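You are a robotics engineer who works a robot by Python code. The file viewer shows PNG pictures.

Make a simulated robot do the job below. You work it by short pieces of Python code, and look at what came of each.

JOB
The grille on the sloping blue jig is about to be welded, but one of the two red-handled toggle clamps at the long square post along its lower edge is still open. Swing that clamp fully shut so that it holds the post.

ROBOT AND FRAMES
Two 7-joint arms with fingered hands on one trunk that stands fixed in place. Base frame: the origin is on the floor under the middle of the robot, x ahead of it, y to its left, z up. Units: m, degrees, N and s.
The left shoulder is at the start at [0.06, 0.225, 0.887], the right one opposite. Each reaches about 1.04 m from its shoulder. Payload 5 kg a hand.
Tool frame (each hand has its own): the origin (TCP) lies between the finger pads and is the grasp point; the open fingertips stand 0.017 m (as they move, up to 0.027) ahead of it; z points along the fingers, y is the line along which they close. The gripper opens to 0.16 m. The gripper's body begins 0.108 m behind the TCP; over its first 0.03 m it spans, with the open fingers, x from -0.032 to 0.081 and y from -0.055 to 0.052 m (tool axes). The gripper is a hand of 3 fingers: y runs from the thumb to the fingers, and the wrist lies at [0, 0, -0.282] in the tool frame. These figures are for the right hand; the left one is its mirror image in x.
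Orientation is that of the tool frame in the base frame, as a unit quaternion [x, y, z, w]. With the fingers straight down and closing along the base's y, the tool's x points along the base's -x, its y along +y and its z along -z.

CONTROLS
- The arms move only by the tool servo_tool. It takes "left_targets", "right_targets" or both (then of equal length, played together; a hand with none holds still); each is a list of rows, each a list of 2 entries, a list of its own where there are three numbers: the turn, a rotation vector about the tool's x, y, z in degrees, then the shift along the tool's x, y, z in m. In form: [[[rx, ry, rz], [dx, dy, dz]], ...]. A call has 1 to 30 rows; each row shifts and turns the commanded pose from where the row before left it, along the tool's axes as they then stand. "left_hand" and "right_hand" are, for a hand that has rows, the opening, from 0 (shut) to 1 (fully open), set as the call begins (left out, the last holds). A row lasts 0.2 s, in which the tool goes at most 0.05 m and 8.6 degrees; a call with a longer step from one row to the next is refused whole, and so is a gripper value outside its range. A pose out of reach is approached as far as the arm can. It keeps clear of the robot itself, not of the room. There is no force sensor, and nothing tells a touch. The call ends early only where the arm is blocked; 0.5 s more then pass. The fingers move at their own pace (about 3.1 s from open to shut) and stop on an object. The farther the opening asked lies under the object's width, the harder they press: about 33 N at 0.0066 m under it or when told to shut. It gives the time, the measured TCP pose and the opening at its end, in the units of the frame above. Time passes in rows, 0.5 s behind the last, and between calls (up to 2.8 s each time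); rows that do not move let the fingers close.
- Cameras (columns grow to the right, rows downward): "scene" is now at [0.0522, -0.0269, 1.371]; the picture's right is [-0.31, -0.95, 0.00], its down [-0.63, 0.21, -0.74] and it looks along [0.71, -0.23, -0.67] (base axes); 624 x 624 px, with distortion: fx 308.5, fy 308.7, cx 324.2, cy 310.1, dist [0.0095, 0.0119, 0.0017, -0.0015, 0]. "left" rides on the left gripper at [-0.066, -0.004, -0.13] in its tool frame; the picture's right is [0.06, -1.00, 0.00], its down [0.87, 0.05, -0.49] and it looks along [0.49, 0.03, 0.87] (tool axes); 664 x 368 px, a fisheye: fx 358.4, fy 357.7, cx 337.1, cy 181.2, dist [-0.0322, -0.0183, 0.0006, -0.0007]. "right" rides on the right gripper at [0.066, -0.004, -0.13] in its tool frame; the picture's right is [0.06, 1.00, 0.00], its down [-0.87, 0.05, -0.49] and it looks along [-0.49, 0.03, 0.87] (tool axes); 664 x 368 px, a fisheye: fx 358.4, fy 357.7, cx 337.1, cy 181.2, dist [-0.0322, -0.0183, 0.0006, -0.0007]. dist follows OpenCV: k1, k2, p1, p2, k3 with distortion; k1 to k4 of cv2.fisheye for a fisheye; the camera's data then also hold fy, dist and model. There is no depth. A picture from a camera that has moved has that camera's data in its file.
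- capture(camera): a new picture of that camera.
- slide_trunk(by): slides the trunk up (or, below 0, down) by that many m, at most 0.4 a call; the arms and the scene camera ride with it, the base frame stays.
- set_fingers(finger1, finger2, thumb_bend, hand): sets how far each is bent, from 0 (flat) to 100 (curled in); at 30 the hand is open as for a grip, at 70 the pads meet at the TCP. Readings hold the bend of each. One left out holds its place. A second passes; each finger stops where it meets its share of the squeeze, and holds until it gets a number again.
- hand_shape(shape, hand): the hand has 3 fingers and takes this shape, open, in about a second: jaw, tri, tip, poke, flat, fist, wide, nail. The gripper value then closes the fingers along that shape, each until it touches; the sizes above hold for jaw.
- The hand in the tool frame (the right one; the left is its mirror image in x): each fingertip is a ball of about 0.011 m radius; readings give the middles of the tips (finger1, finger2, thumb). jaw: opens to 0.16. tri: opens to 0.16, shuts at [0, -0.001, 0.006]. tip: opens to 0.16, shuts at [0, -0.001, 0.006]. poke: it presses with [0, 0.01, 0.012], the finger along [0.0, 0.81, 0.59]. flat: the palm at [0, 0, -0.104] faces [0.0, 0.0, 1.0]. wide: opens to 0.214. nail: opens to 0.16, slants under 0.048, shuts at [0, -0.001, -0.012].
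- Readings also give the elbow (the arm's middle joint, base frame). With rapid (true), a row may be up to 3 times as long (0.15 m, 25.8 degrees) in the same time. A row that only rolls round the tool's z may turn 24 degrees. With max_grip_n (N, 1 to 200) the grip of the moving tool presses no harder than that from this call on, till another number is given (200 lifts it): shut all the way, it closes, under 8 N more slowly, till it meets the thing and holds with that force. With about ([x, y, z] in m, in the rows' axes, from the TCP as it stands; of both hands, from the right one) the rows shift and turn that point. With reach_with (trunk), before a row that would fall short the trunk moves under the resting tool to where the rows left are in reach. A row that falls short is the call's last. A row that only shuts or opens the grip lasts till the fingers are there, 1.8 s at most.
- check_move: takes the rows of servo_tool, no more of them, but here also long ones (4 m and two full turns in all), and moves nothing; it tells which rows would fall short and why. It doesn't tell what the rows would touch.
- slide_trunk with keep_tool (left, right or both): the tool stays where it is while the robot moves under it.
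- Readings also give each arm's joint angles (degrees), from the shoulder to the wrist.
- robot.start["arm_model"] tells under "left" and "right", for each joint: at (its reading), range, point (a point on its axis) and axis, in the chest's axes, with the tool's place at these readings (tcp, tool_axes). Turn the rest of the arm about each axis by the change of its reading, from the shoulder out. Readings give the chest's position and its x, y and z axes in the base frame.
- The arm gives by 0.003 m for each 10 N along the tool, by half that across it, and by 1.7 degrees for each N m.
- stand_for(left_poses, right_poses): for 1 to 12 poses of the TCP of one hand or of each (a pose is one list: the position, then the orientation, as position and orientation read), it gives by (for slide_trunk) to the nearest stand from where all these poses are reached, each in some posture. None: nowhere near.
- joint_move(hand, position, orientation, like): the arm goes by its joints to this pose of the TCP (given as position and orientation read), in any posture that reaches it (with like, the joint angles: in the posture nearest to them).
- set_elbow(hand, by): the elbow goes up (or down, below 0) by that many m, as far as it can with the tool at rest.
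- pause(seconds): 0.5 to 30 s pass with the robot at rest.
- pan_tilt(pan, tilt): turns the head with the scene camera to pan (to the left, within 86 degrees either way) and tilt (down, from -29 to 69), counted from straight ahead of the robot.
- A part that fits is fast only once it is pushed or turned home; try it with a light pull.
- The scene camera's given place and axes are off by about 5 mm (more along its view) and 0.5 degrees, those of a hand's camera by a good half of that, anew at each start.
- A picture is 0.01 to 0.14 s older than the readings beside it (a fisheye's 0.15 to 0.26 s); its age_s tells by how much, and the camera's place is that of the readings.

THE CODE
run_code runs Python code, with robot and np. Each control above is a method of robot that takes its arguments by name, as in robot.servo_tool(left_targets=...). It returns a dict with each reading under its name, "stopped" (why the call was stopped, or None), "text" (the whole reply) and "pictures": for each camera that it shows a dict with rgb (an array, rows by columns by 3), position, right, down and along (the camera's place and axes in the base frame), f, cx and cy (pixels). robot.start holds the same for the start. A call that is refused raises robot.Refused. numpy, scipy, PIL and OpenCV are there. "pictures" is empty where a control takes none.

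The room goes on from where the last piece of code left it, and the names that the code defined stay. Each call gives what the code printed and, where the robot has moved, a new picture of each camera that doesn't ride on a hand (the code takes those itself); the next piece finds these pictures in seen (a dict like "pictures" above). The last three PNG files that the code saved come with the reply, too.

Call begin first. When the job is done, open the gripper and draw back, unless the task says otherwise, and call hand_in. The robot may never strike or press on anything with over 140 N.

Request:
begin()

```text
The code runs in /workdir/runs/start0.
time_s: 0.0
left_position: [0.5882, 0.2418, 0.5814]
left_orientation: [-0.001, 1.0, -0.001, -0.001]
left_width: 0.16
left_shape: jaw
left_bend: [30.0, 30.0, 30.0]
left_fingertips: [[-0.0149, 0.0899, 0.0068], [0.0155, 0.091, 0.0065], [-0.0003, -0.0915, 0.0049]]
left_joint angles: [-13.1, 46.3, -21.6, 103.6, -18.3, 36.8, 85.9]
left_elbow: [0.3702, 0.2542, 1.1448]
right_position: [0.6701, -0.2944, 0.6511]
right_orientation: [-0.001, 1.0, 0.0, 0.0]
right_width: 0.1599
right_shape: jaw
right_bend: [30.0, 30.0, 30.0]
right_fingertips: [[0.0149, 0.0899, 0.0066], [-0.0148, 0.0901, 0.0075], [0.0007, -0.0922, 0.0054]]
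right_joint angles: [-4.3, 45.7, -14.5, 83.6, -28.3, 58.7, -103.4]
right_elbow: [0.3753, -0.297, 1.1323]
trunk travel left (down, up): [-0.275, 0.315]
chest position: [0.0005, -0.0002, 0.8872]
chest axes: [[1.0, 0.0, -0.0001], [0.0, 1.0, 0.0], [0.0001, 0.0, 1.0]]
head pan, tilt: [-18.1, 41.9]
at 0 s; pictures: scene
```

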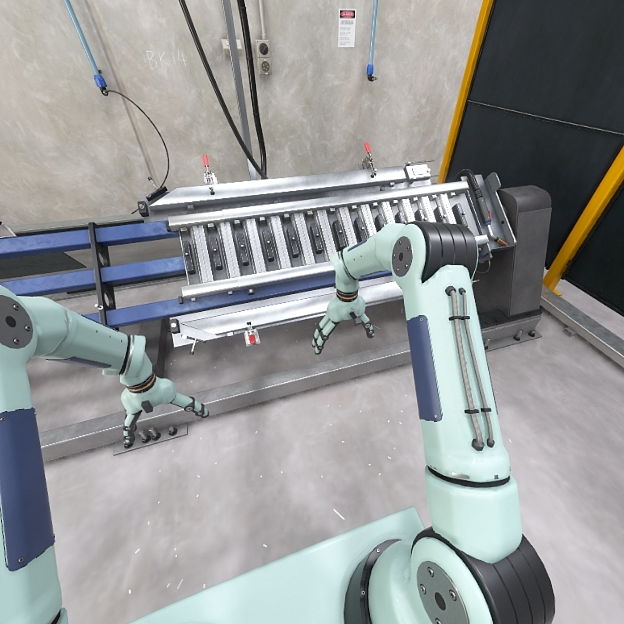

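```python
from PIL import Image
import cv2, json
print(robot.start.keys())
print(robot.start['arm_model'])
def save(p,name,scale=1,crop=None):
    im=Image.fromarray(np.asarray(p['rgb']).astype(np.uint8))
    if crop: im=im.crop(crop)
    if scale!=1: im=im.resize((int(im.width*scale),int(im.height*scale)),Image.LANCZOS)
    im.save(name)
P={}
for c in ['scene','left','right']:
    r=robot.capture(camera=c)
    p=r['pictures'][c]; P[c]=p
    print(c,{k:v for k,v in p.items() if k!='rgb'})
save(P['scene'],'s.png',3,(150,130,550,400))
save(P['left'],'l.png',1.5);save(P['right'],'r.png',1.5)
```

```text
dict_keys(['stopped', 'text', 'time_s', 'left_position', 'left_orientation', 'left_width', 'left_shape', 'left_bend', 'left_fingertips', 'left_joint angles', 'left_elbow', 'right_position', 'right_orientation', 'right_width', 'right_shape', 'right_bend', 'right_fingertips', 'right_joint angles', 'right_elbow', 'trunk travel left (down, up)', 'chest position', 'chest axes', 'head pan, tilt', 'pictures', 'arm_model'])
{'left': {'at': [-13.13, 46.26, -21.59, 103.62, -18.26, 36.83, 85.94], 'range': [[-129.0, 129.0], [-84.0, 118.0], [-147.0, 147.0], [2.0, 147.0], [-164.0, 164.0], [-164.0, 164.0], [-172.0, 172.0]], 'point': [[0.0599, 0.1663, -0.1603], [0.0599, 0.2248, 0.0001], [0.1447, 0.2348, 0.0851], [0.3701, 0.2569, 0.2562], [0.4625, 0.2542, 0.1803], [0.5884, 0.2423, -0.024], [0.5884, 0.2423, -0.094]], 'axis': [[-0.0001, 0.3429, 0.9394], [0.2272, 0.9148, -0.3339], [-0.7035, -0.0829, -0.7058], [-0.0366, 0.9961, -0.0806], [-0.5241, 0.0495, 0.8502], [-0.0614, 0.8638, 0.5001], [-0.0002, 0.0, 1.0]], 'slides': [False, False, False, False, False, False, False], 'tcp': [0.5884, 0.2423, -0.3057], 'tool_axes': [[-1.0, 0.0, -0.0002], [0.0, 1.0, 0.0], [0.0002, 0.0, -1.0]]}, 'right': {'at':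 [-4.34, 45.74, -14.46, 83.55, -28.33, 58.74, -103.41], 'range': [[-129.0, 129.0], [-84.0, 118.0], [-147.0, 147.0], [2.0, 147.0], [-164.0, 164.0], [-164.0, 164.0], [-172.0, 172.0]], 'point': [[0.0599, -0.1662, -0.1603], [0.0599, -0.2248, 0.0001], [0.1459, -0.2475, 0.0813], [0.3736, -0.2985, 0.243], [0.4851, -0.3025, 0.1999], [0.6698, -0.2952, 0.0464], [0.6699, -0.2952, -0.0236]], 'axis': [[0.0001, 0.3429, -0.9394], [-0.0757, 0.9367, 0.3419], [0.714, -0.1884, 0.6743], [0.1004, 0.9807, 0.1677], [0.7687, 0.0305, -0.6389], [0.2014, 0.8421, -0.5003], [0.0004, -0.0003, -1.0]], 'slides': [False, False, False, False, False, False, False], 'tcp': [0.6699, -0.2953, -0.2353], 'tool_axes': [[-1.0, 0.0004, -0.0004], [0.0004, 1.0, -0.0003], [0.0004, -0.0003, -1.0]]}}
scene {'position': array([ 0.0522, -0.0269,  1.371 ]), 'right': array([-0.3113, -0.9503,  0.    ]), 'down': array([-0.6342,  0.2077, -0.7447]), 'along': array([ 0.7077, -0.2318, -0.6674]), 'f': 308.5, 'cx': 324.2, 'cy': 310.1, 'fy': 308.7, 'dist': array([ 0.0095,  0.0119,  0.0017, -0.0015,  0.    ]), 'model': 'radial', 'age_s': 0.019}
left {'position': array([0.6546, 0.2376, 0.7122]), 'right': array([-6.310e-02, -9.981e-01, -8.000e-04]), 'down': array([-0.869 ,  0.0546,  0.4919]), 'along': array([-0.4909,  0.0317, -0.8707]), 'f': 358.4, 'cx': 337.1, 'cy': 181.2, 'fy': 357.7, 'dist': array([-0.0322, -0.0183,  0.0006, -0.0007]), 'model': 'fisheye', 'age_s': 0.229}
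right {'position': array([ 0.6048, -0.3003,  0.7822]), 'right': array([-0.0622,  0.9981,  0.0021]), 'down': array([0.8684, 0.0531, 0.493 ]), 'along': array([ 0.4919,  0.0324, -0.87  ]), 'f': 358.4, 'cx': 337.1, 'cy': 181.2, 'fy': 357.7, 'dist': array([-0.0322, -0.0183,  0.0006, -0.0007]), 'model': 'fisheye', 'age_s': 0.223}
at 0 s; pictures: s.png, l.png, r.png
```

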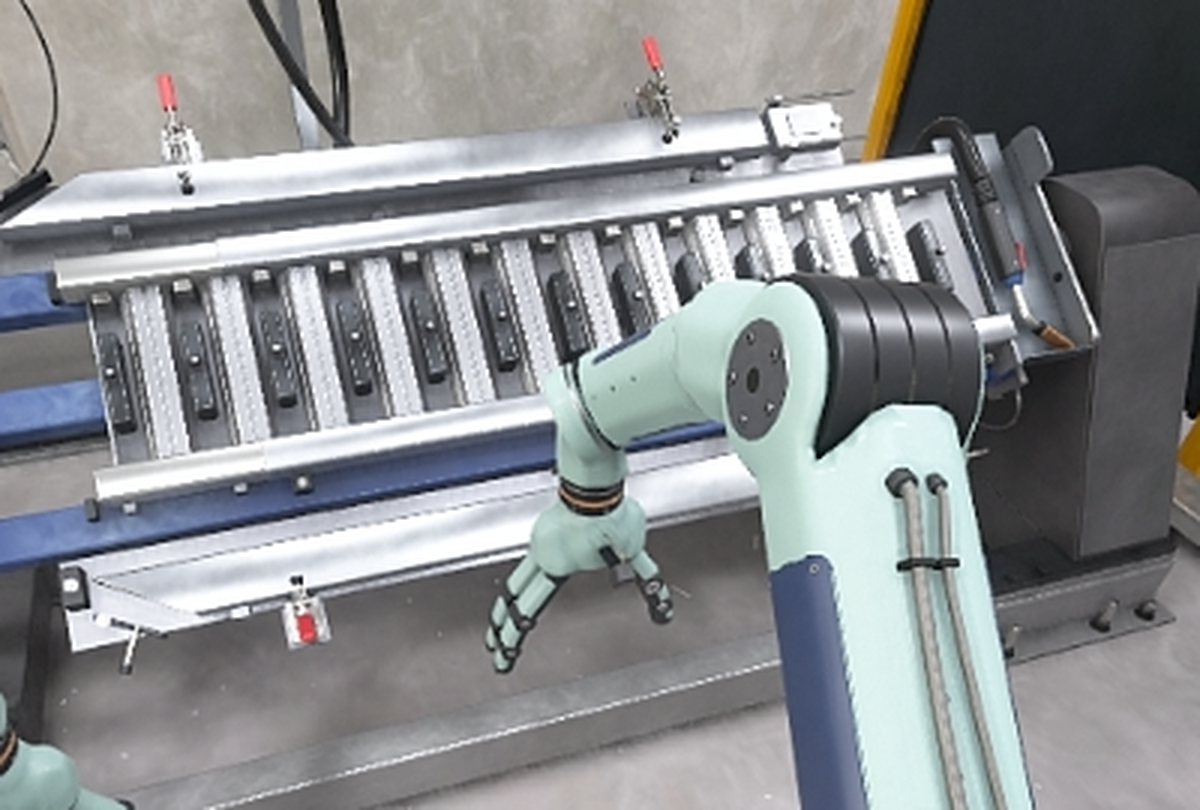

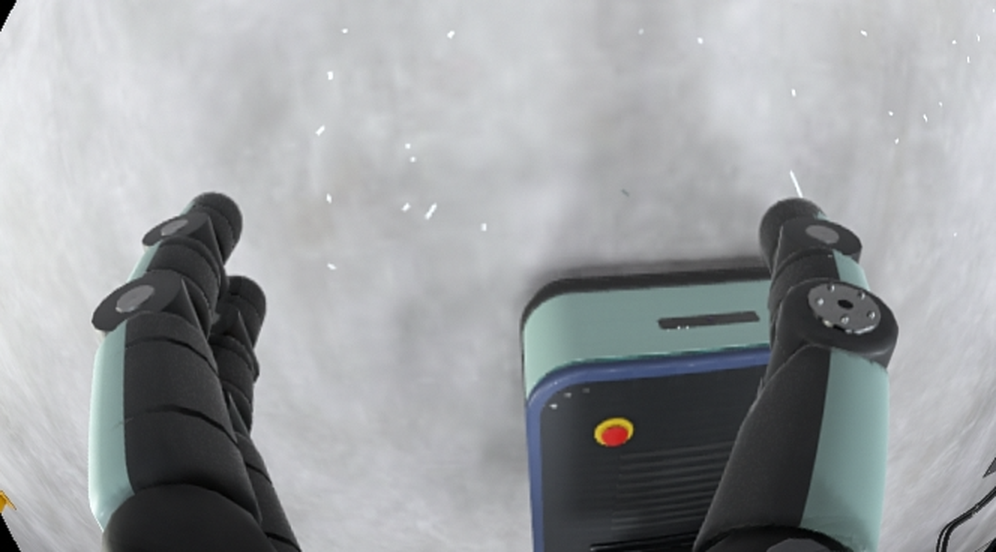

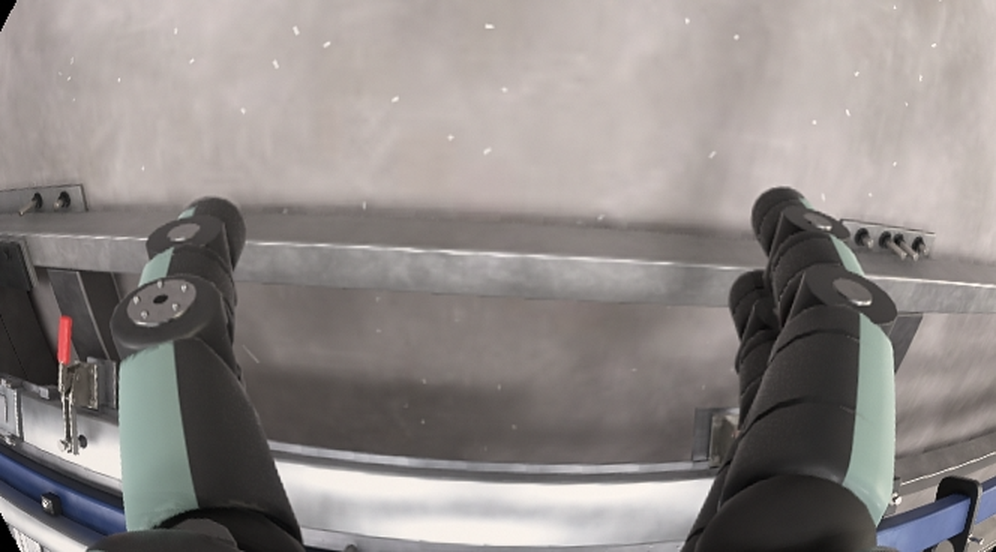

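```python
from scipy.spatial.transform import Rotation as Rot
def K(p): return np.array([[p['f'],0,p['cx']],[0,p.get('fy',p['f']),p['cy']],[0,0,1.]])
def Rc(p): return np.array([p['right'],p['down'],p['along']]).T
def ray(p,u,v):
    pt=np.array([[[u,v]]],float)
    if p['model']=='fisheye': n=cv2.fisheye.undistortPoints(pt,K(p),np.array(p['dist'],float))[0,0]
    else: n=cv2.undistortPoints(pt,K(p),np.array(p['dist'],float))[0,0]
    d=Rc(p)@np.array([n[0],n[1],1.]); return np.array(p['position']),d/np.linalg.norm(d)
def proj(p,X):
    X=np.atleast_2d(np.array(X,float)); c=(X-p['position'])@Rc(p)
    if p['model']=='fisheye':
        r=np.hypot(c[:,0],c[:,1]); th=np.arctan2(r,c[:,2]); k=p['dist']
        td=th*(1+k[0]*th**2+k[1]*th**4+k[2]*th**6+k[3]*th**8)
        return np.c_[p['cx']+p['f']*td*c[:,0]/r,p['cy']+p['fy']*td*c[:,1]/r]
    return cv2.projectPoints(c,np.zeros(3),np.zeros(3),K(p),np.array(p['dist'],float))[0][:,0]
def tri(obs):
    A=np.zeros((3,3));b=np.zeros(3);rs=[ray(*o) for o in obs]
    for o,d in rs:
        M=np.eye(3)-np.outer(d,d);A+=M;b+=M@o
    X=np.linalg.solve(A,b)
    return X,[round(float(np.linalg.norm(np.cross(X-o,d))),4) for o,d in rs]
print(tri([(P['scene'],150+290/3,130+620/3),(P['right'],700/1.5,430/1.5)]))
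print(ray(P['right'],65/1.5,320/1.5), ray(P['right'],65/1.5,445/1.5))
print(ray(P['scene'],252,339))
save(P['right'],'r.png',5,(0,180,150,340))
save(P['scene'],'s.png',10,(220,300,290,360))
```

```text
(array([1.13012503, 0.00929444, 0.28748857]), [0.004, 0.004])
(array([ 0.6048, -0.3003,  0.7822]), array([ 0.44141909, -0.7214908 , -0.53347935])) (array([ 0.6048, -0.3003,  0.7822]), array([ 0.59756442, -0.70241371, -0.38669335]))
(array([ 0.0522, -0.0269,  1.371 ]), array([ 0.69941145,  0.00924587, -0.71465945]))
at 0 s; pictures: r.png, s.png
```

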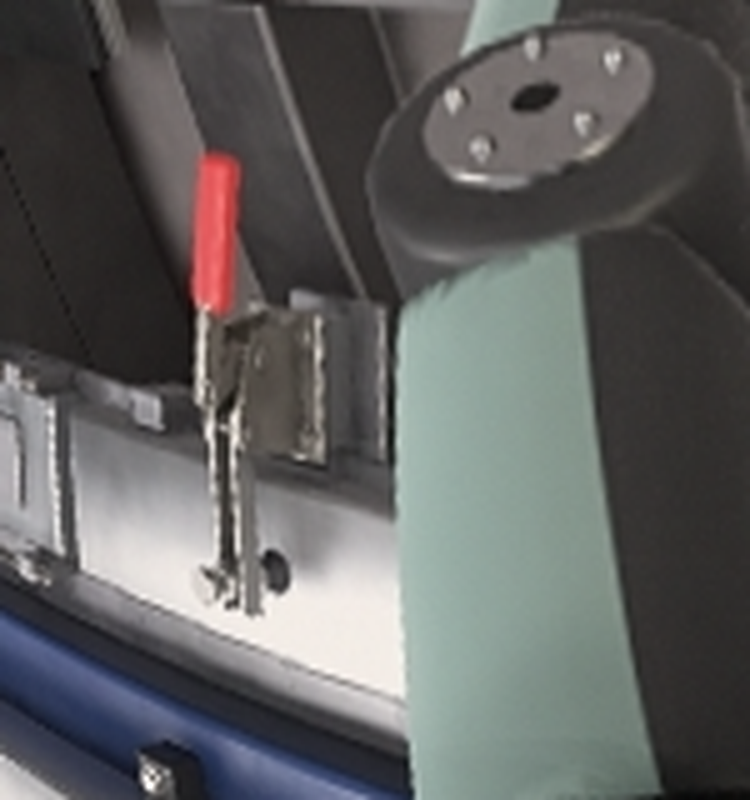

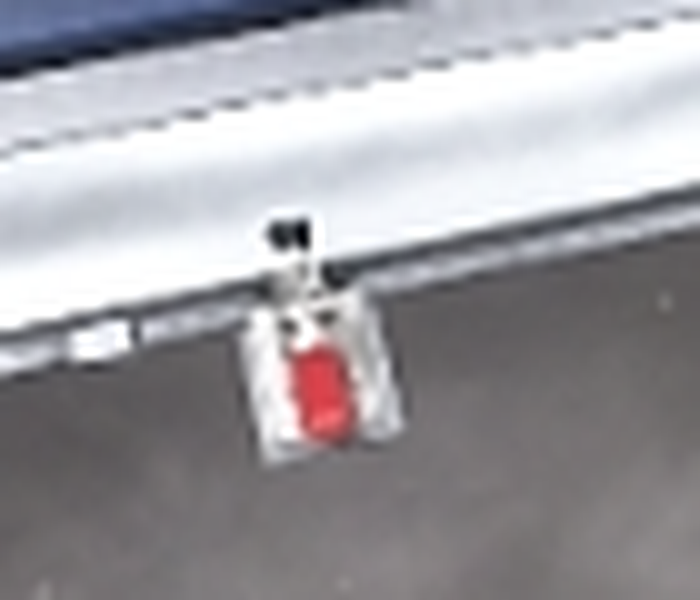

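```python
S=dict(robot.start)
def upd(r):
    for k,v in r.items():
        if k not in('pictures',): S[k]=v
    return r
def pose(h): return np.array(S[h+'_position'],float),Rot.from_quat(S[h+'_orientation'])
def rows_between(p0,R0,p1,R1,step=0.03,astep=6,n=None):
    rv=(R0.inv()*R1).as_rotvec()
    if n is None: n=int(max(1,np.ceil(np.linalg.norm(p1-p0)/step),np.ceil(np.degrees(np.linalg.norm(rv))/astep)))
    rows=[];R=R0
    for i in range(n):
        d=R.inv().apply((p1-p0)/n)
        rows.append([np.degrees(rv/n).tolist(),d.tolist()])
        R=R*Rot.from_rotvec(rv/n)
    return rows
def go(h,p1,R1=None,step=0.03,astep=6,grip=None,check=False,**kw):
    p0,R0=pose(h); p1=np.array(p1,float)
    if R1 is None: R1=R0
    rows=rows_between(p0,R0,p1,R1,step,astep)
    if check:
        return robot.check_move(**{h+'_targets':rows_between(p0,R0,p1,R1,n=min(len(rows),30))})['text']
    for i in range(0,len(rows),30):
        a={h+'_targets':rows[i:i+30]}; a.update(kw)
        if grip is not None: a[h+'_hand']=grip
        r=upd(robot.servo_tool(**a))
        if r['stopped']: print('STOPPED',r['stopped']);break
    p,R=pose(h)
    print(h,'at',p,'err',np.round(p-p1,4),'ang',round(np.degrees((R.inv()*R1).magnitude()),2),'j',S[h+'_joint angles'],'elb',S[h+'_elbow'])
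    return r
def cap(c):
    r=robot.capture(camera=c); return r['pictures'][c]
def frame(z,y):
    z=np.array(z,float);z/=np.linalg.norm(z);y=np.array(y,float);y-=z*(y@z);y/=np.linalg.norm(y)
    return Rot.from_matrix(np.array([np.cross(y,z),y,z]).T)
R1=frame([np.sin(np.radians(20)),0,-np.cos(np.radians(20))],[0,1,0])
print(go('right',[0.67,-0.12,0.70],R1,check=True))
```

```text
every row is in reach
right fingertips at the last pose, as now bent (base frame): [[0.659, -0.031, 0.689], [0.687, -0.031, 0.699], [0.672, -0.213, 0.696]]
at 0 s; pictures: scene
```

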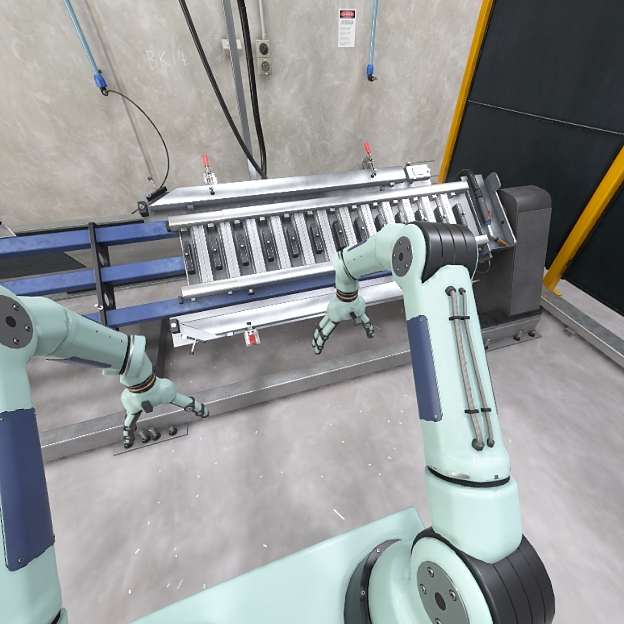

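```python
R1=frame([np.sin(np.radians(25)),0,-np.cos(np.radians(25))],[0,1,0])
go('right',[0.62,-0.20,0.72],R1)
A1=cap('right');save(A1,'r.png',2)
```

```text
right at [ 0.6206 -0.2006  0.7194] err [ 0.0006 -0.0006 -0.0006] ang 0.35 j [-32.8, 29.6, -31.9, 119.5, -33.4, 14.7, -62.6] elb [0.2596, -0.2411, 1.2365]
at 2 s; pictures: scene, r.png
```

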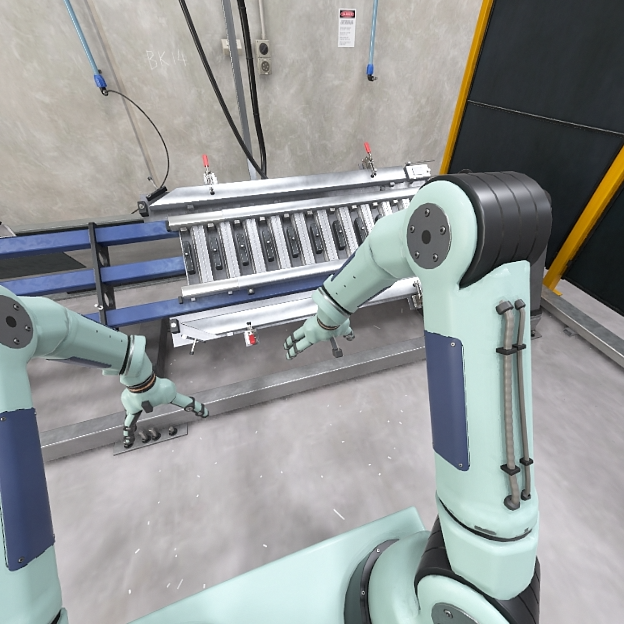

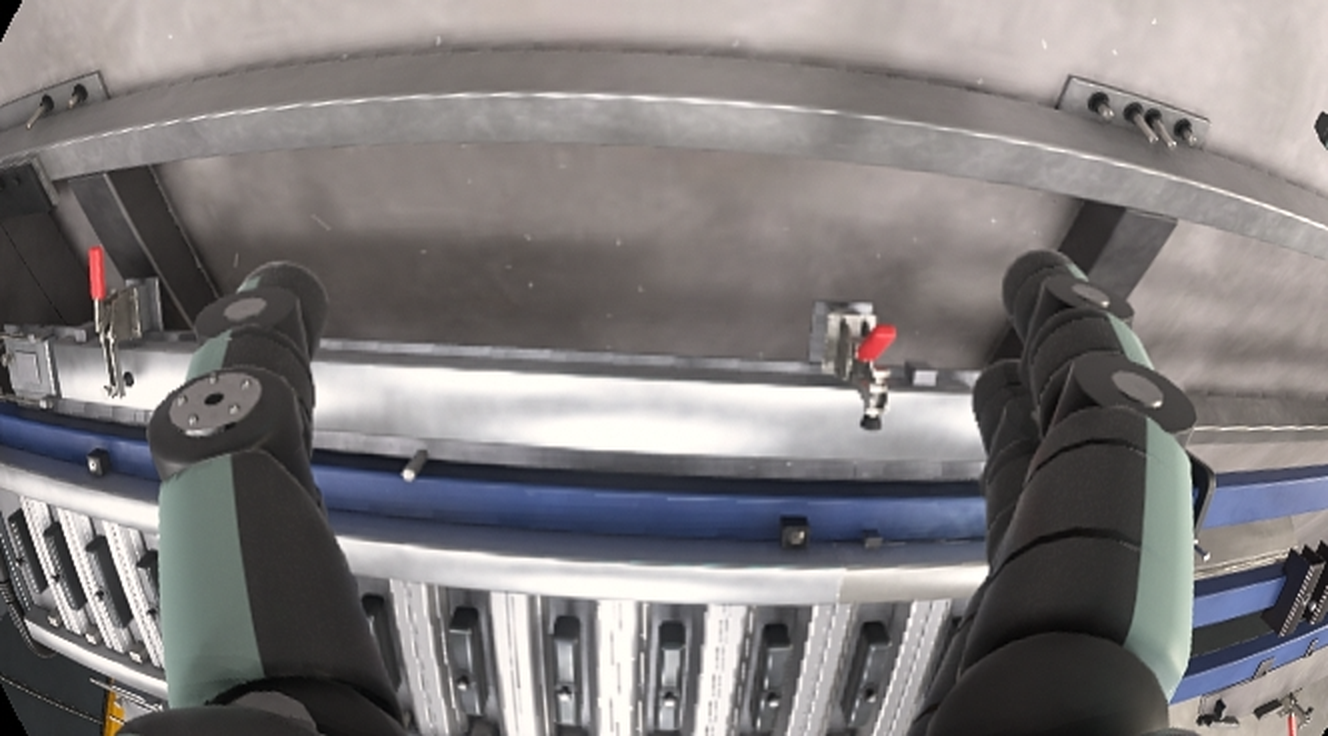

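```python
save(A1,'r.png',10,(395,135,485,230))
def redmask(p):
    a=p['rgb'].astype(int); return (a[...,0]-a[...,1]>60)&(a[...,0]-a[...,2]>50)
from scipy import ndimage as ndi
def reds(p):
    m=redmask(p);l,n=ndi.label(m);o=[]
    for i in range(1,n+1):
        ys,xs=np.nonzero(l==i)
        if len(xs)>8:o.append((round(xs.mean(),1),round(ys.mean(),1),len(xs),xs.min(),xs.max(),ys.min(),ys.max()))
    return o
print(reds(A1));print(reds(P['scene']));print(reds(P['right']))
print(tri([(P['scene'],252,339),(A1,438.5,171)]))
print(tri([(P['scene'],248.7,323),(A1,435.5,211)]))
print(tri([(P['right'],43,226),(A1,48,136)]))
```

```text
[(np.float64(48.0), np.float64(136.0), 199, np.int64(44), np.int64(52), np.int64(123), np.int64(149)), (np.float64(437.9), np.float64(170.9), 233, np.int64(429), np.int64(447), np.int64(162), np.int64(180)), (np.float64(645.0), np.float64(363.2), 26, np.int64(644), np.int64(646), np.int64(359), np.int64(367))]
[(np.float64(346.8), np.float64(13.9), 47, np.int64(341), np.int64(352), np.int64(12), np.int64(16)), (np.float64(366.8), np.float64(147.1), 42, np.int64(364), np.int64(369), np.int64(142), np.int64(152)), (np.float64(205.0), np.float64(159.9), 47, np.int64(203), np.int64(207), np.int64(155), np.int64(165)), (np.float64(617.2), np.float64(162.2), 13, np.int64(615), np.int64(619), np.int64(160), np.int64(165)), (np.float64(612.9), np.float64(170.6), 37, np.int64(610), np.int64(616), np.int64(166), np.int64(174)), (np.float64(251.6), np.float64(338.8), 45, np.int64(249), np.int64(254), np.int64(335), np.int64(343))]
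[(np.float64(42.6), np.float64(226.2), 263, np.int64(38), np.int64(47), np.int64(211), np.int64(242))]
(array([ 0.95745091, -0.01637228,  0.45082463]), [0.0036, 0.0036])
(array([ 0.99442316, -0.0179228 ,  0.50679061]), [0.0041, 0.0041])
(array([ 0.91379178, -0.77831235,  0.44227677]), [0.0011, 0.0011])
at 2 s; pictures: r.png
```

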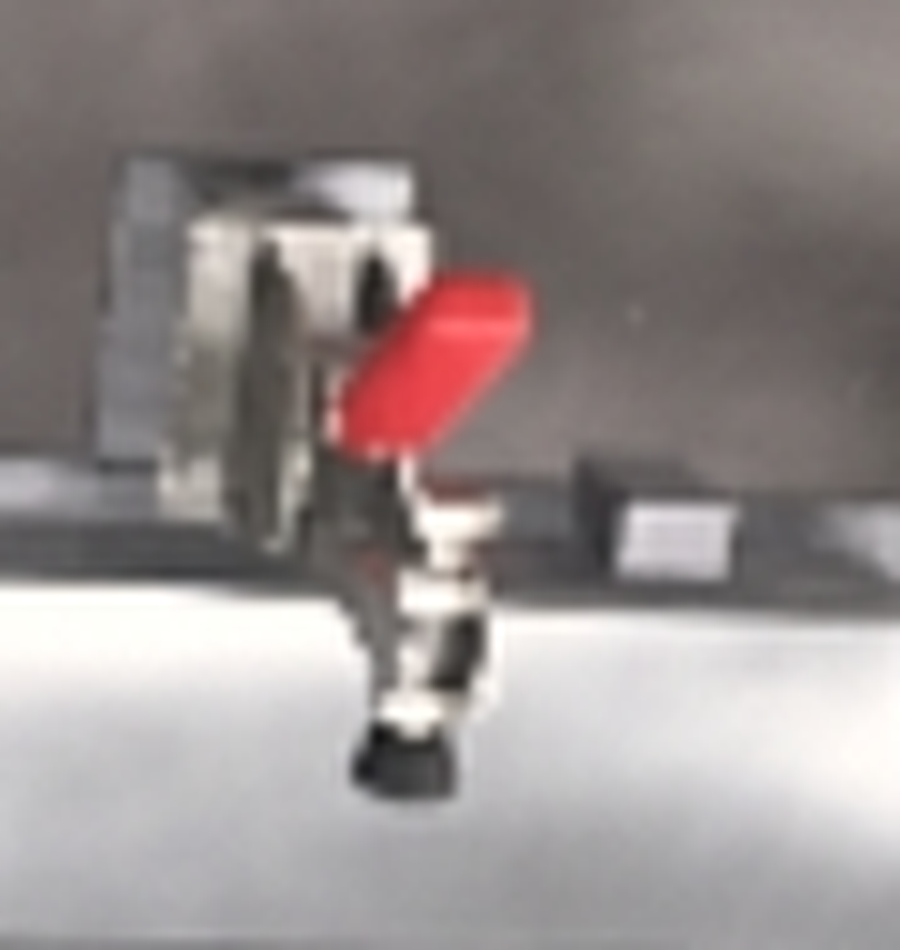

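```python
r=upd(robot.slide_trunk(by=-0.2,keep_tool='both'));print(r['text'])
```

```text
time_s: 5.1
left_position: [0.5889, 0.2422, 0.5826]
left_orientation: [-0.001, 1.0, -0.001, -0.001]
left_width: 0.16
left_shape: jaw
left_bend: [30.0, 30.0, 30.0]
left_fingertips: [[-0.0149, 0.0899, 0.0068], [0.0155, 0.091, 0.0065], [-0.0003, -0.0915, 0.0049]]
left_joint angles: [-22.9, 28.9, -24.8, 97.5, -28.1, 66.4, 78.3]
left_elbow: [0.2764, 0.2702, 1.0221]
right_position: [0.618, -0.2006, 0.7209]
right_orientation: [0.002, 0.976, 0.0, 0.216]
right_width: 0.16
right_shape: jaw
right_bend: [30.0, 30.0, 30.0]
right_fingertips: [[0.0156, 0.0899, 0.0063], [-0.0145, 0.0895, 0.0058], [0.0007, -0.0922, 0.0054]]
right_joint angles: [-38.7, 13.5, -27.4, 104.1, -38.8, 52.8, -80.3]
right_elbow: [0.1692, -0.293, 1.0691]
trunk travel left (down, up): [-0.075, 0.515]
chest position: [-0.0009, 0.0, 0.6877]
chest axes: [[1.0, 0.0, 0.0], [0.0, 1.0, 0.0], [0.0, 0.0, 1.0]]
head pan, tilt: [-18.1, 41.9]
at 5 s; pictures: scene
```

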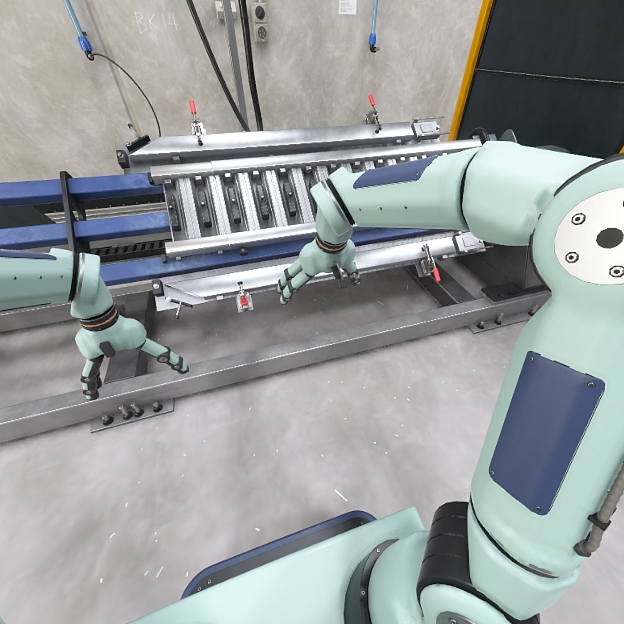

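```python
S2=seen['scene']
save(S2,'s.png',8,(150,250,290,330))
save(S2,'s2.png',8,(380,215,500,295))
print(reds(S2))
print(tri([(P['scene'],251.6,338.8),(A1,437.9,170.9),(S2,244.5,302)]))
save(A1,'r.png',8,(0,110,110,260))
```

```text
[(np.float64(371.1), np.float64(99.0), 53, np.int64(368), np.int64(374), np.int64(94), np.int64(104)), (np.float64(192.0), np.float64(106.2), 65, np.int64(189), np.int64(195), np.int64(100), np.int64(112)), (np.float64(436.2), np.float64(274.3), 70, np.int64(433), np.int64(440), np.int64(268), np.int64(281)), (np.float64(243.3), np.float64(301.0), 49, np.int64(241), np.int64(246), np.int64(296), np.int64(305))]
(array([ 0.96164574, -0.0161136 ,  0.44481177]), [0.0028, 0.0054, 0.0048])
at 5 s; pictures: s.png, s2.png, r.png
```

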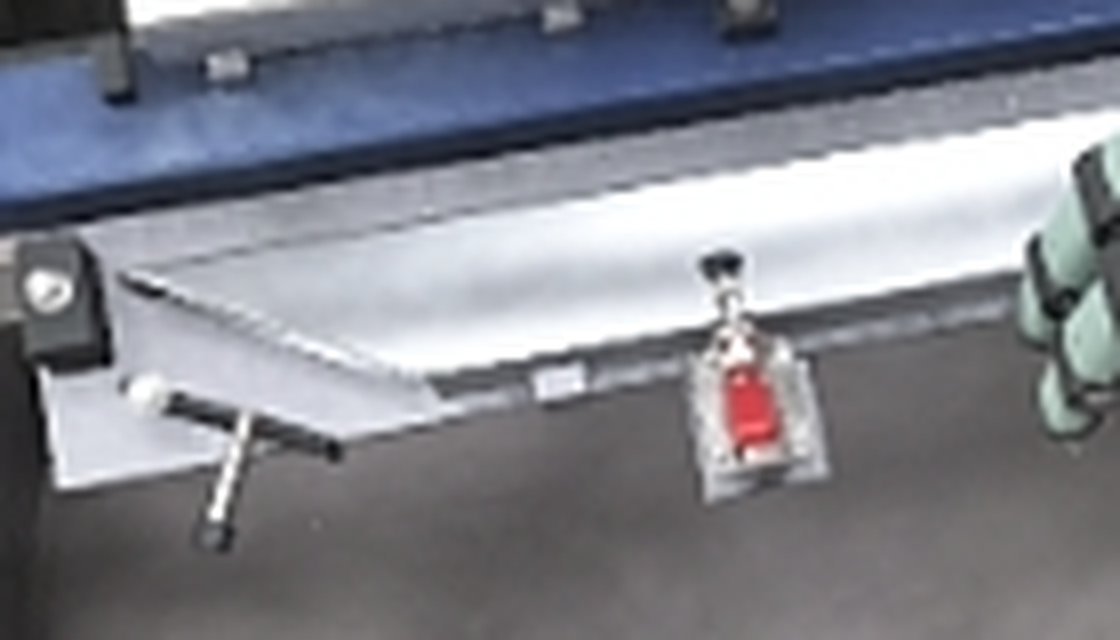

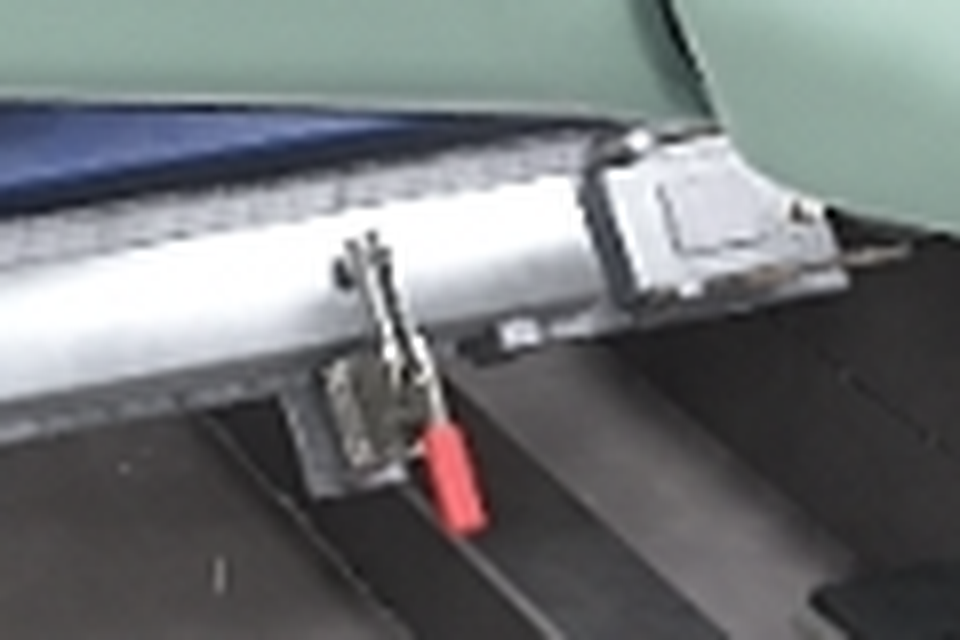

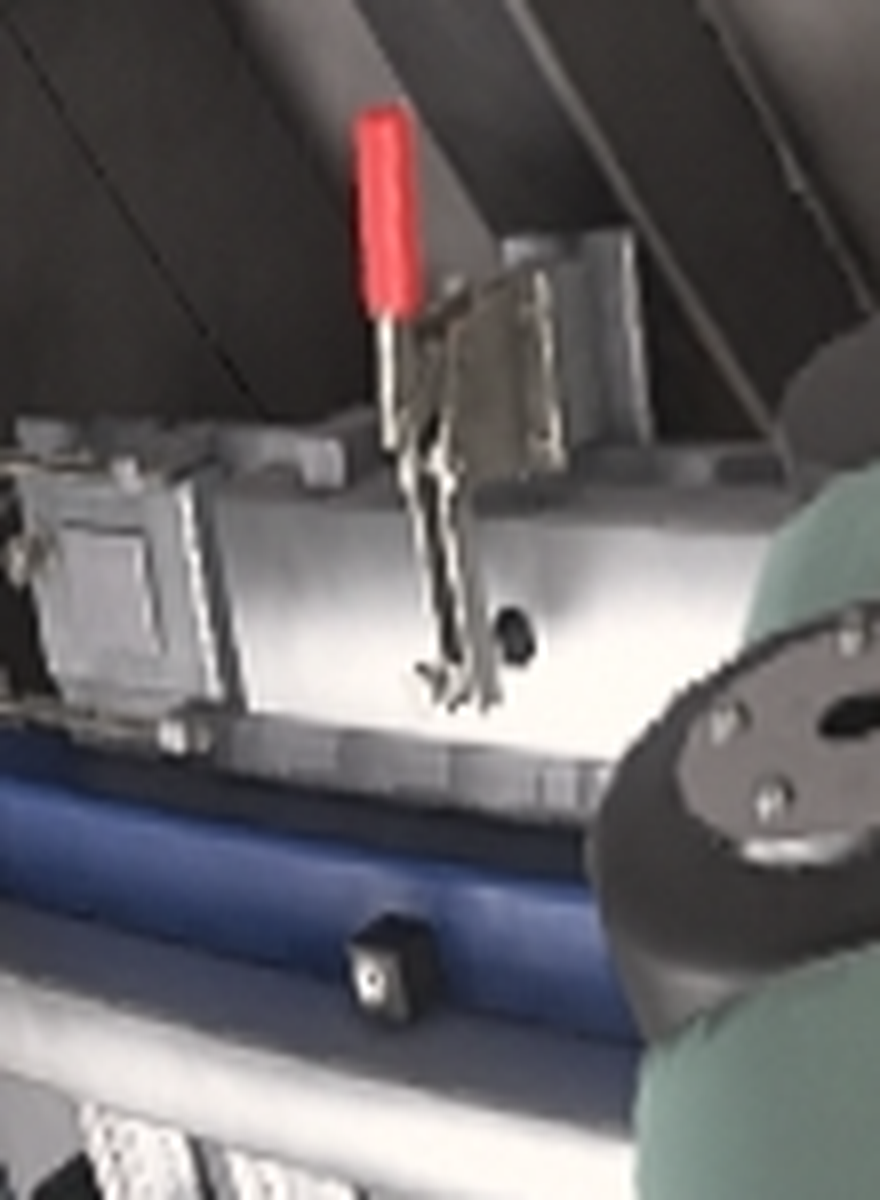

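```python
def s1(u,v): return (S2,150+u/8-0.5,250+v/8-0.5)
def s2(u,v): return (S2,380+u/8-0.5,215+v/8-0.5)
def a1(u,v): return (A1,u/8-0.5,110+v/8-0.5)
def a0(u,v): return (P['right'],u/5-0.5,180+v/5-0.5)
def a1b(u,v): return (A1,395+u/10-0.5,135+v/10-0.5)
print('shut tip',tri([s2(466,528),a1(385,110),a0(218,158)]))
print('shut red base',tri([s2(440,428),a1(395,315),a0(213,308)]))
print('shut pad',tri([s2(343,272),a1(515,635),a0(275,572)]))
print('shut bar end',tri([s2(362,238),a1(470,708),a0(240,608)]))
print('bracket corner R clamp',tri([s2(312,498),a1(630,232)]))
print('stop R',tri([s2(520,332),a1(322,462),a0(148,410)]))
print('stop L',tri([s1(558,382),a1b(678,540)]))
print('open pad',tri([s1(722,266),a1b(405,770)]))
print('open tip',tri([s1(755,432),a1b(480,300)]))
print('bracket corners L',tri([s1(705,500),a1b(410,165)]),tri([s1(830,477),a1b(128,160)]))
print('blue block',tri([s1(748,5),(A1,397,268)]))
```

```text
shut tip (array([ 0.91960933, -0.82238187,  0.39180153]), [0.0081, 0.0055, 0.0026])
shut red base (array([ 0.96490198, -0.82477659,  0.42604937]), [0.0082, 0.0066, 0.0019])
shut pad (array([ 1.05556332, -0.80807823,  0.47190781]), [0.0069, 0.0048, 0.0022])
shut bar end (array([ 1.04594253, -0.8052764 ,  0.50078053]), [0.0091, 0.0068, 0.003])
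bracket corner R clamp (array([ 1.00046367, -0.78224625,  0.36414106]), [0.0074, 0.0074])
stop R (array([ 1.03912872, -0.92488179,  0.42387428]), [0.0094, 0.0071, 0.0026])
stop L (array([1.06276316, 0.07125834, 0.40957386]), [0.0031, 0.0031])
open pad (array([ 1.00318214, -0.0171413 ,  0.50213908]), [0.0037, 0.0037])
open tip (array([ 0.94309416, -0.01497875,  0.45007498]), [0.0017, 0.0017])
bracket corners L (array([1.04259096, 0.01773261, 0.33306486]), [0.0022, 0.0022]) (array([ 1.03811366, -0.04458082,  0.33807273]), [0.0045, 0.0045])
blue block (array([ 1.14793327, -0.05590289,  0.54771342]), [0.004, 0.004])
at 5 s; pictures: none, as the robot has not moved
```

```python
def yp(yaw,pitch):
    y,p=np.radians([yaw,pitch])
    return frame([np.cos(y)*np.cos(p),np.sin(y)*np.cos(p),-np.sin(p)],[-np.sin(y),np.cos(y),0])
print(go('right',[0.87,-0.19,0.53],yp(40,38),check=True))
```

```text
every row is in reach
right fingertips at the last pose, as now bent (base frame): [[0.81, -0.123, 0.513], [0.824, -0.111, 0.537], [0.934, -0.257, 0.526]]
at 5 s; pictures: scene
```

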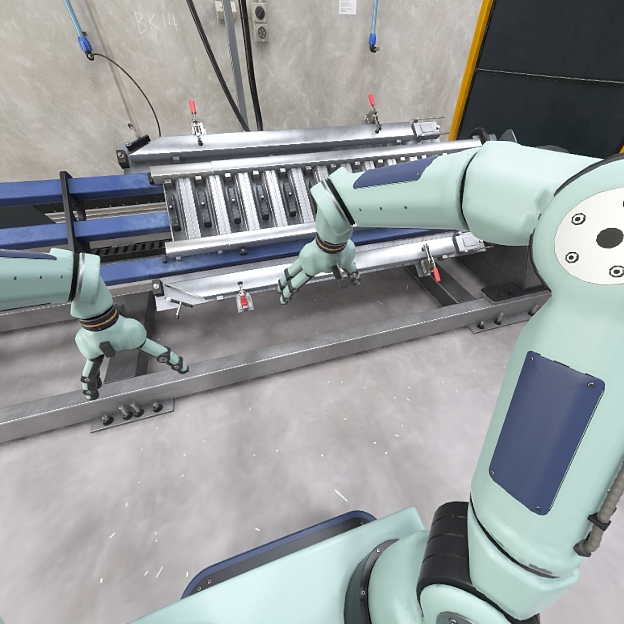

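```python
go('right',[0.87,-0.19,0.53],yp(40,38))
A2=cap('right');save(A2,'r.png',2);print(reds(A2))
```

```text
right at [ 0.871  -0.1901  0.529 ] err [ 0.001  -0.0001 -0.001 ] ang 0.22 j [26.4, 55.3, 32.8, 74.1, -13.1, 24.0, -152.2] elb [0.3801, -0.4226, 0.8302]
[(np.float64(411.5), np.float64(134.4), 738, np.int64(384), np.int64(438), np.int64(125), np.int64(145)), (np.float64(448.2), np.float64(319.2), 26, np.int64(447), np.int64(449), np.int64(314), np.int64(324))]
at 8 s; pictures: scene, r.png
```

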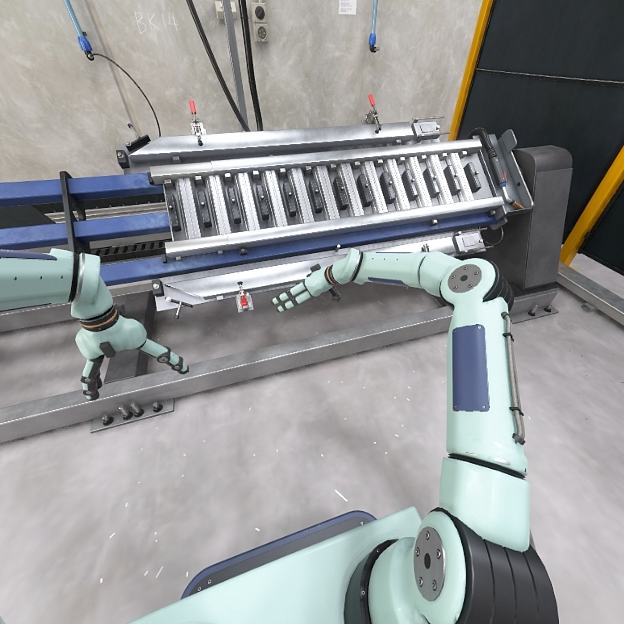

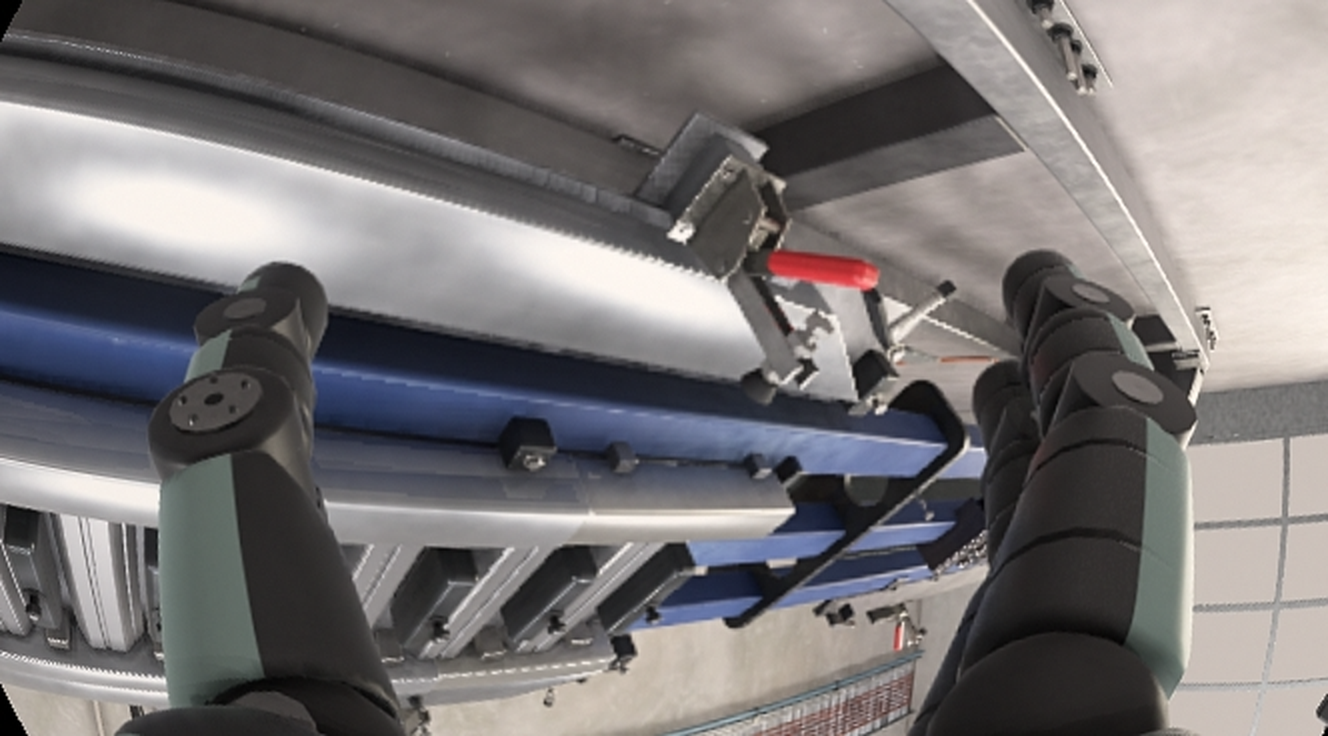

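```python
from PIL import ImageDraw
def rect(p,y0,name,x0=0.88,x1=1.12,z0=0.32,z1=0.56,res=0.00025,pts=[]):
    xs=np.arange(x0,x1,res);zs=np.arange(z1,z0,-res)
    X,Z=np.meshgrid(xs,zs);W=np.c_[X.ravel(),np.full(X.size,y0),Z.ravel()]
    uv=proj(p,W).reshape(*X.shape,2).astype(np.float32)
    im=cv2.remap(np.ascontiguousarray(p['rgb']).astype(np.uint8),uv[...,0],uv[...,1],cv2.INTER_CUBIC)
    im=(255*(im/255.)**0.7).astype(np.uint8)
    im=Image.fromarray(im);d=ImageDraw.Draw(im)
    for x in np.arange(np.ceil(x0/0.02)*0.02,x1,0.02):
        u=(x-x0)/res;d.line([u,0,u,12],fill='yellow');d.text((u+2,12),'%.2f'%x,fill='yellow')
        for z in np.arange(np.ceil(z0/0.02)*0.02,z1,0.02):
            v=(z1-z)/res;d.line([u-3,v,u+3,v],fill='cyan');d.line([u,v-3,u,v+3],fill='cyan')
    for z in np.arange(np.ceil(z0/0.02)*0.02,z1,0.02):
        v=(z1-z)/res;d.text((2,v),'%.2f'%z,fill='yellow')
    for x,z in pts:
        u=(x-x0)/res;v=(z1-z)/res;d.ellipse([u-4,v-4,u+4,v+4],outline='lime')
    im.save(name)
print(tri([(A1,437.9,170.9),(A2,411.5,134.4)]))
print(tri([a1b(405,770),(A2,379,194)]))
rect(A2,-0.017,'a.png')
save(A2,'r.png',7,(305,45,455,215))
```

```text
(array([ 0.95548244, -0.02157537,  0.45899852]), [0.002, 0.002])
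(array([ 0.99300435, -0.02332127,  0.51406392]), [0.0014, 0.0014])
at 8 s; pictures: a.png, r.png
```

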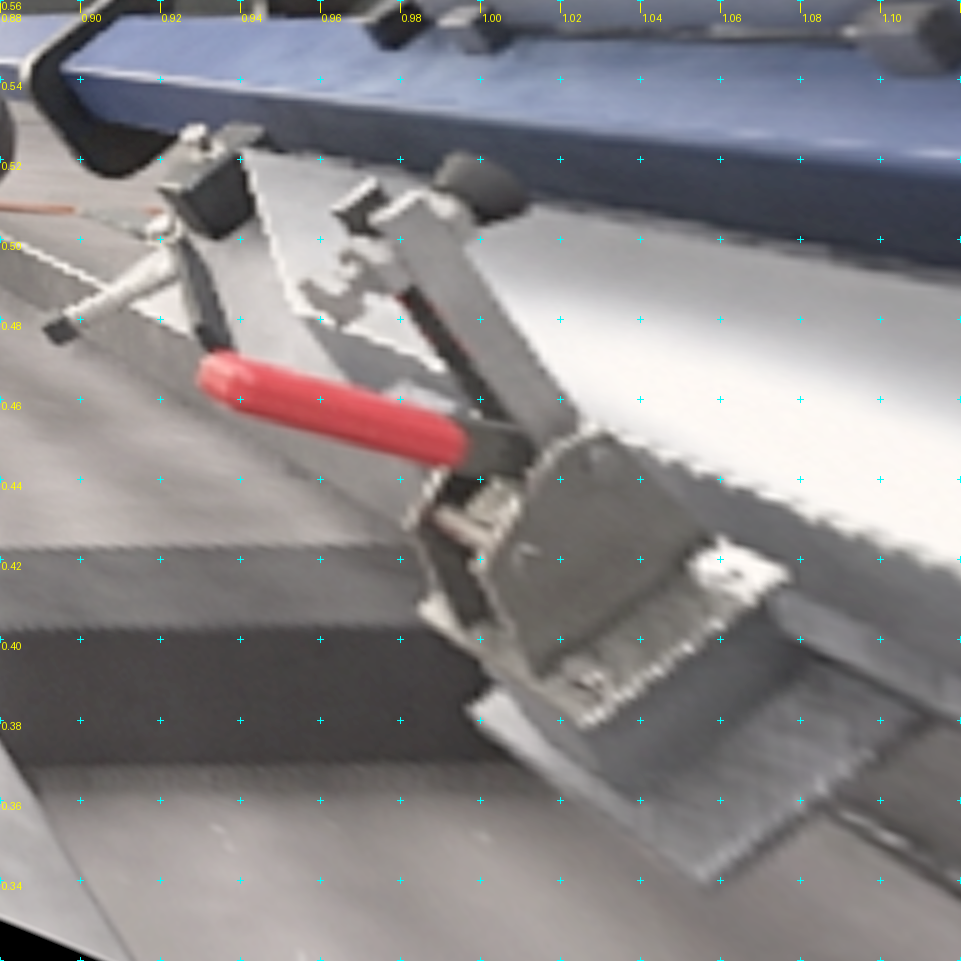

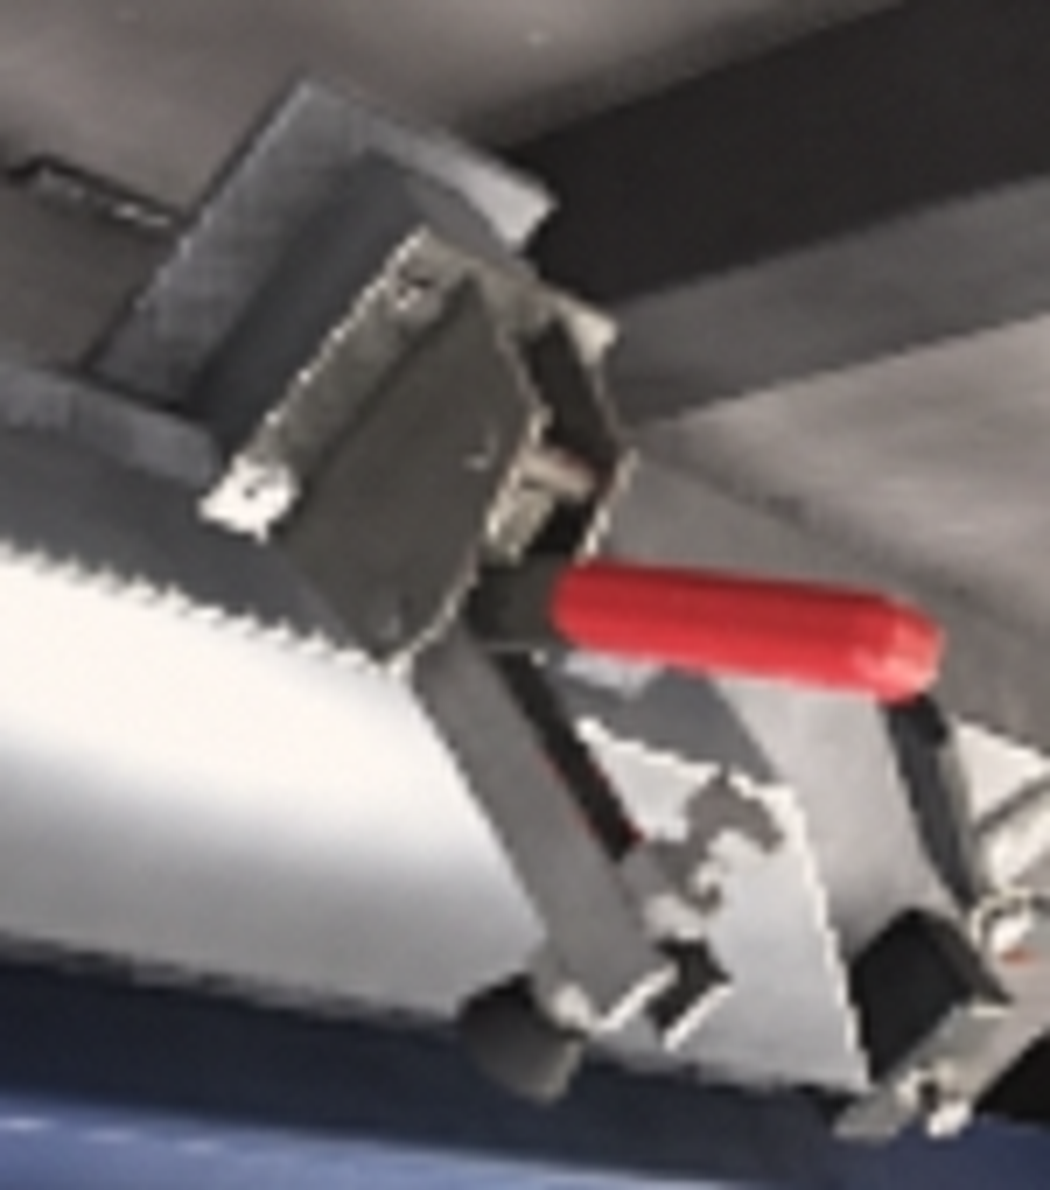

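```python
go('right',[0.84,-0.12,0.55],yp(18,45))
A3=cap('right');print(reds(A3))
go('right',[0.85,-0.02,0.55],yp(0,50))
A4=cap('right');save(A4,'r.png',2);print(reds(A4))
save(A3,'r3.png',2)
```

```text
right at [ 0.8408 -0.1201  0.5498] err [ 0.0008 -0.0001 -0.0002] ang 0.33 j [-13.0, 45.3, -10.8, 88.3, 0.0, 6.0, -110.3] elb [0.3641, -0.2554, 0.9472]
[(np.float64(404.5), np.float64(114.4), 749, np.int64(381), np.int64(427), np.int64(104), np.int64(125)), (np.float64(18.1), np.float64(353.6), 47, np.int64(14), np.int64(22), np.int64(349), np.int64(358)), (np.float64(68.5), np.float64(355.2), 10, np.int64(66), np.int64(71), np.int64(354), np.int64(356))]
right at [ 0.8496 -0.0186  0.5505] err [-0.0004  0.0014  0.0005] ang 0.34 j [-43.5, 63.0, -44.0, 74.9, 7.2, 22.8, -83.3] elb [0.3472, -0.0587, 0.9158]
[(np.float64(334.9), np.float64(104.9), 762, np.int64(323), np.int64(349), np.int64(89), np.int64(122)), (np.float64(333.1), np.float64(135.0), 116, np.int64(325), np.int64(341), np.int64(131), np.int64(139)), (np.float64(32.5), np.float64(354.3), 102, np.int64(30), np.int64(35), np.int64(340), np.int64(367)), (np.float64(644.2), np.float64(357.6), 33, np.int64(643), np.int64(646), np.int64(351), np.int64(364))]
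at 11 s; pictures: scene, r.png, r3.png
```

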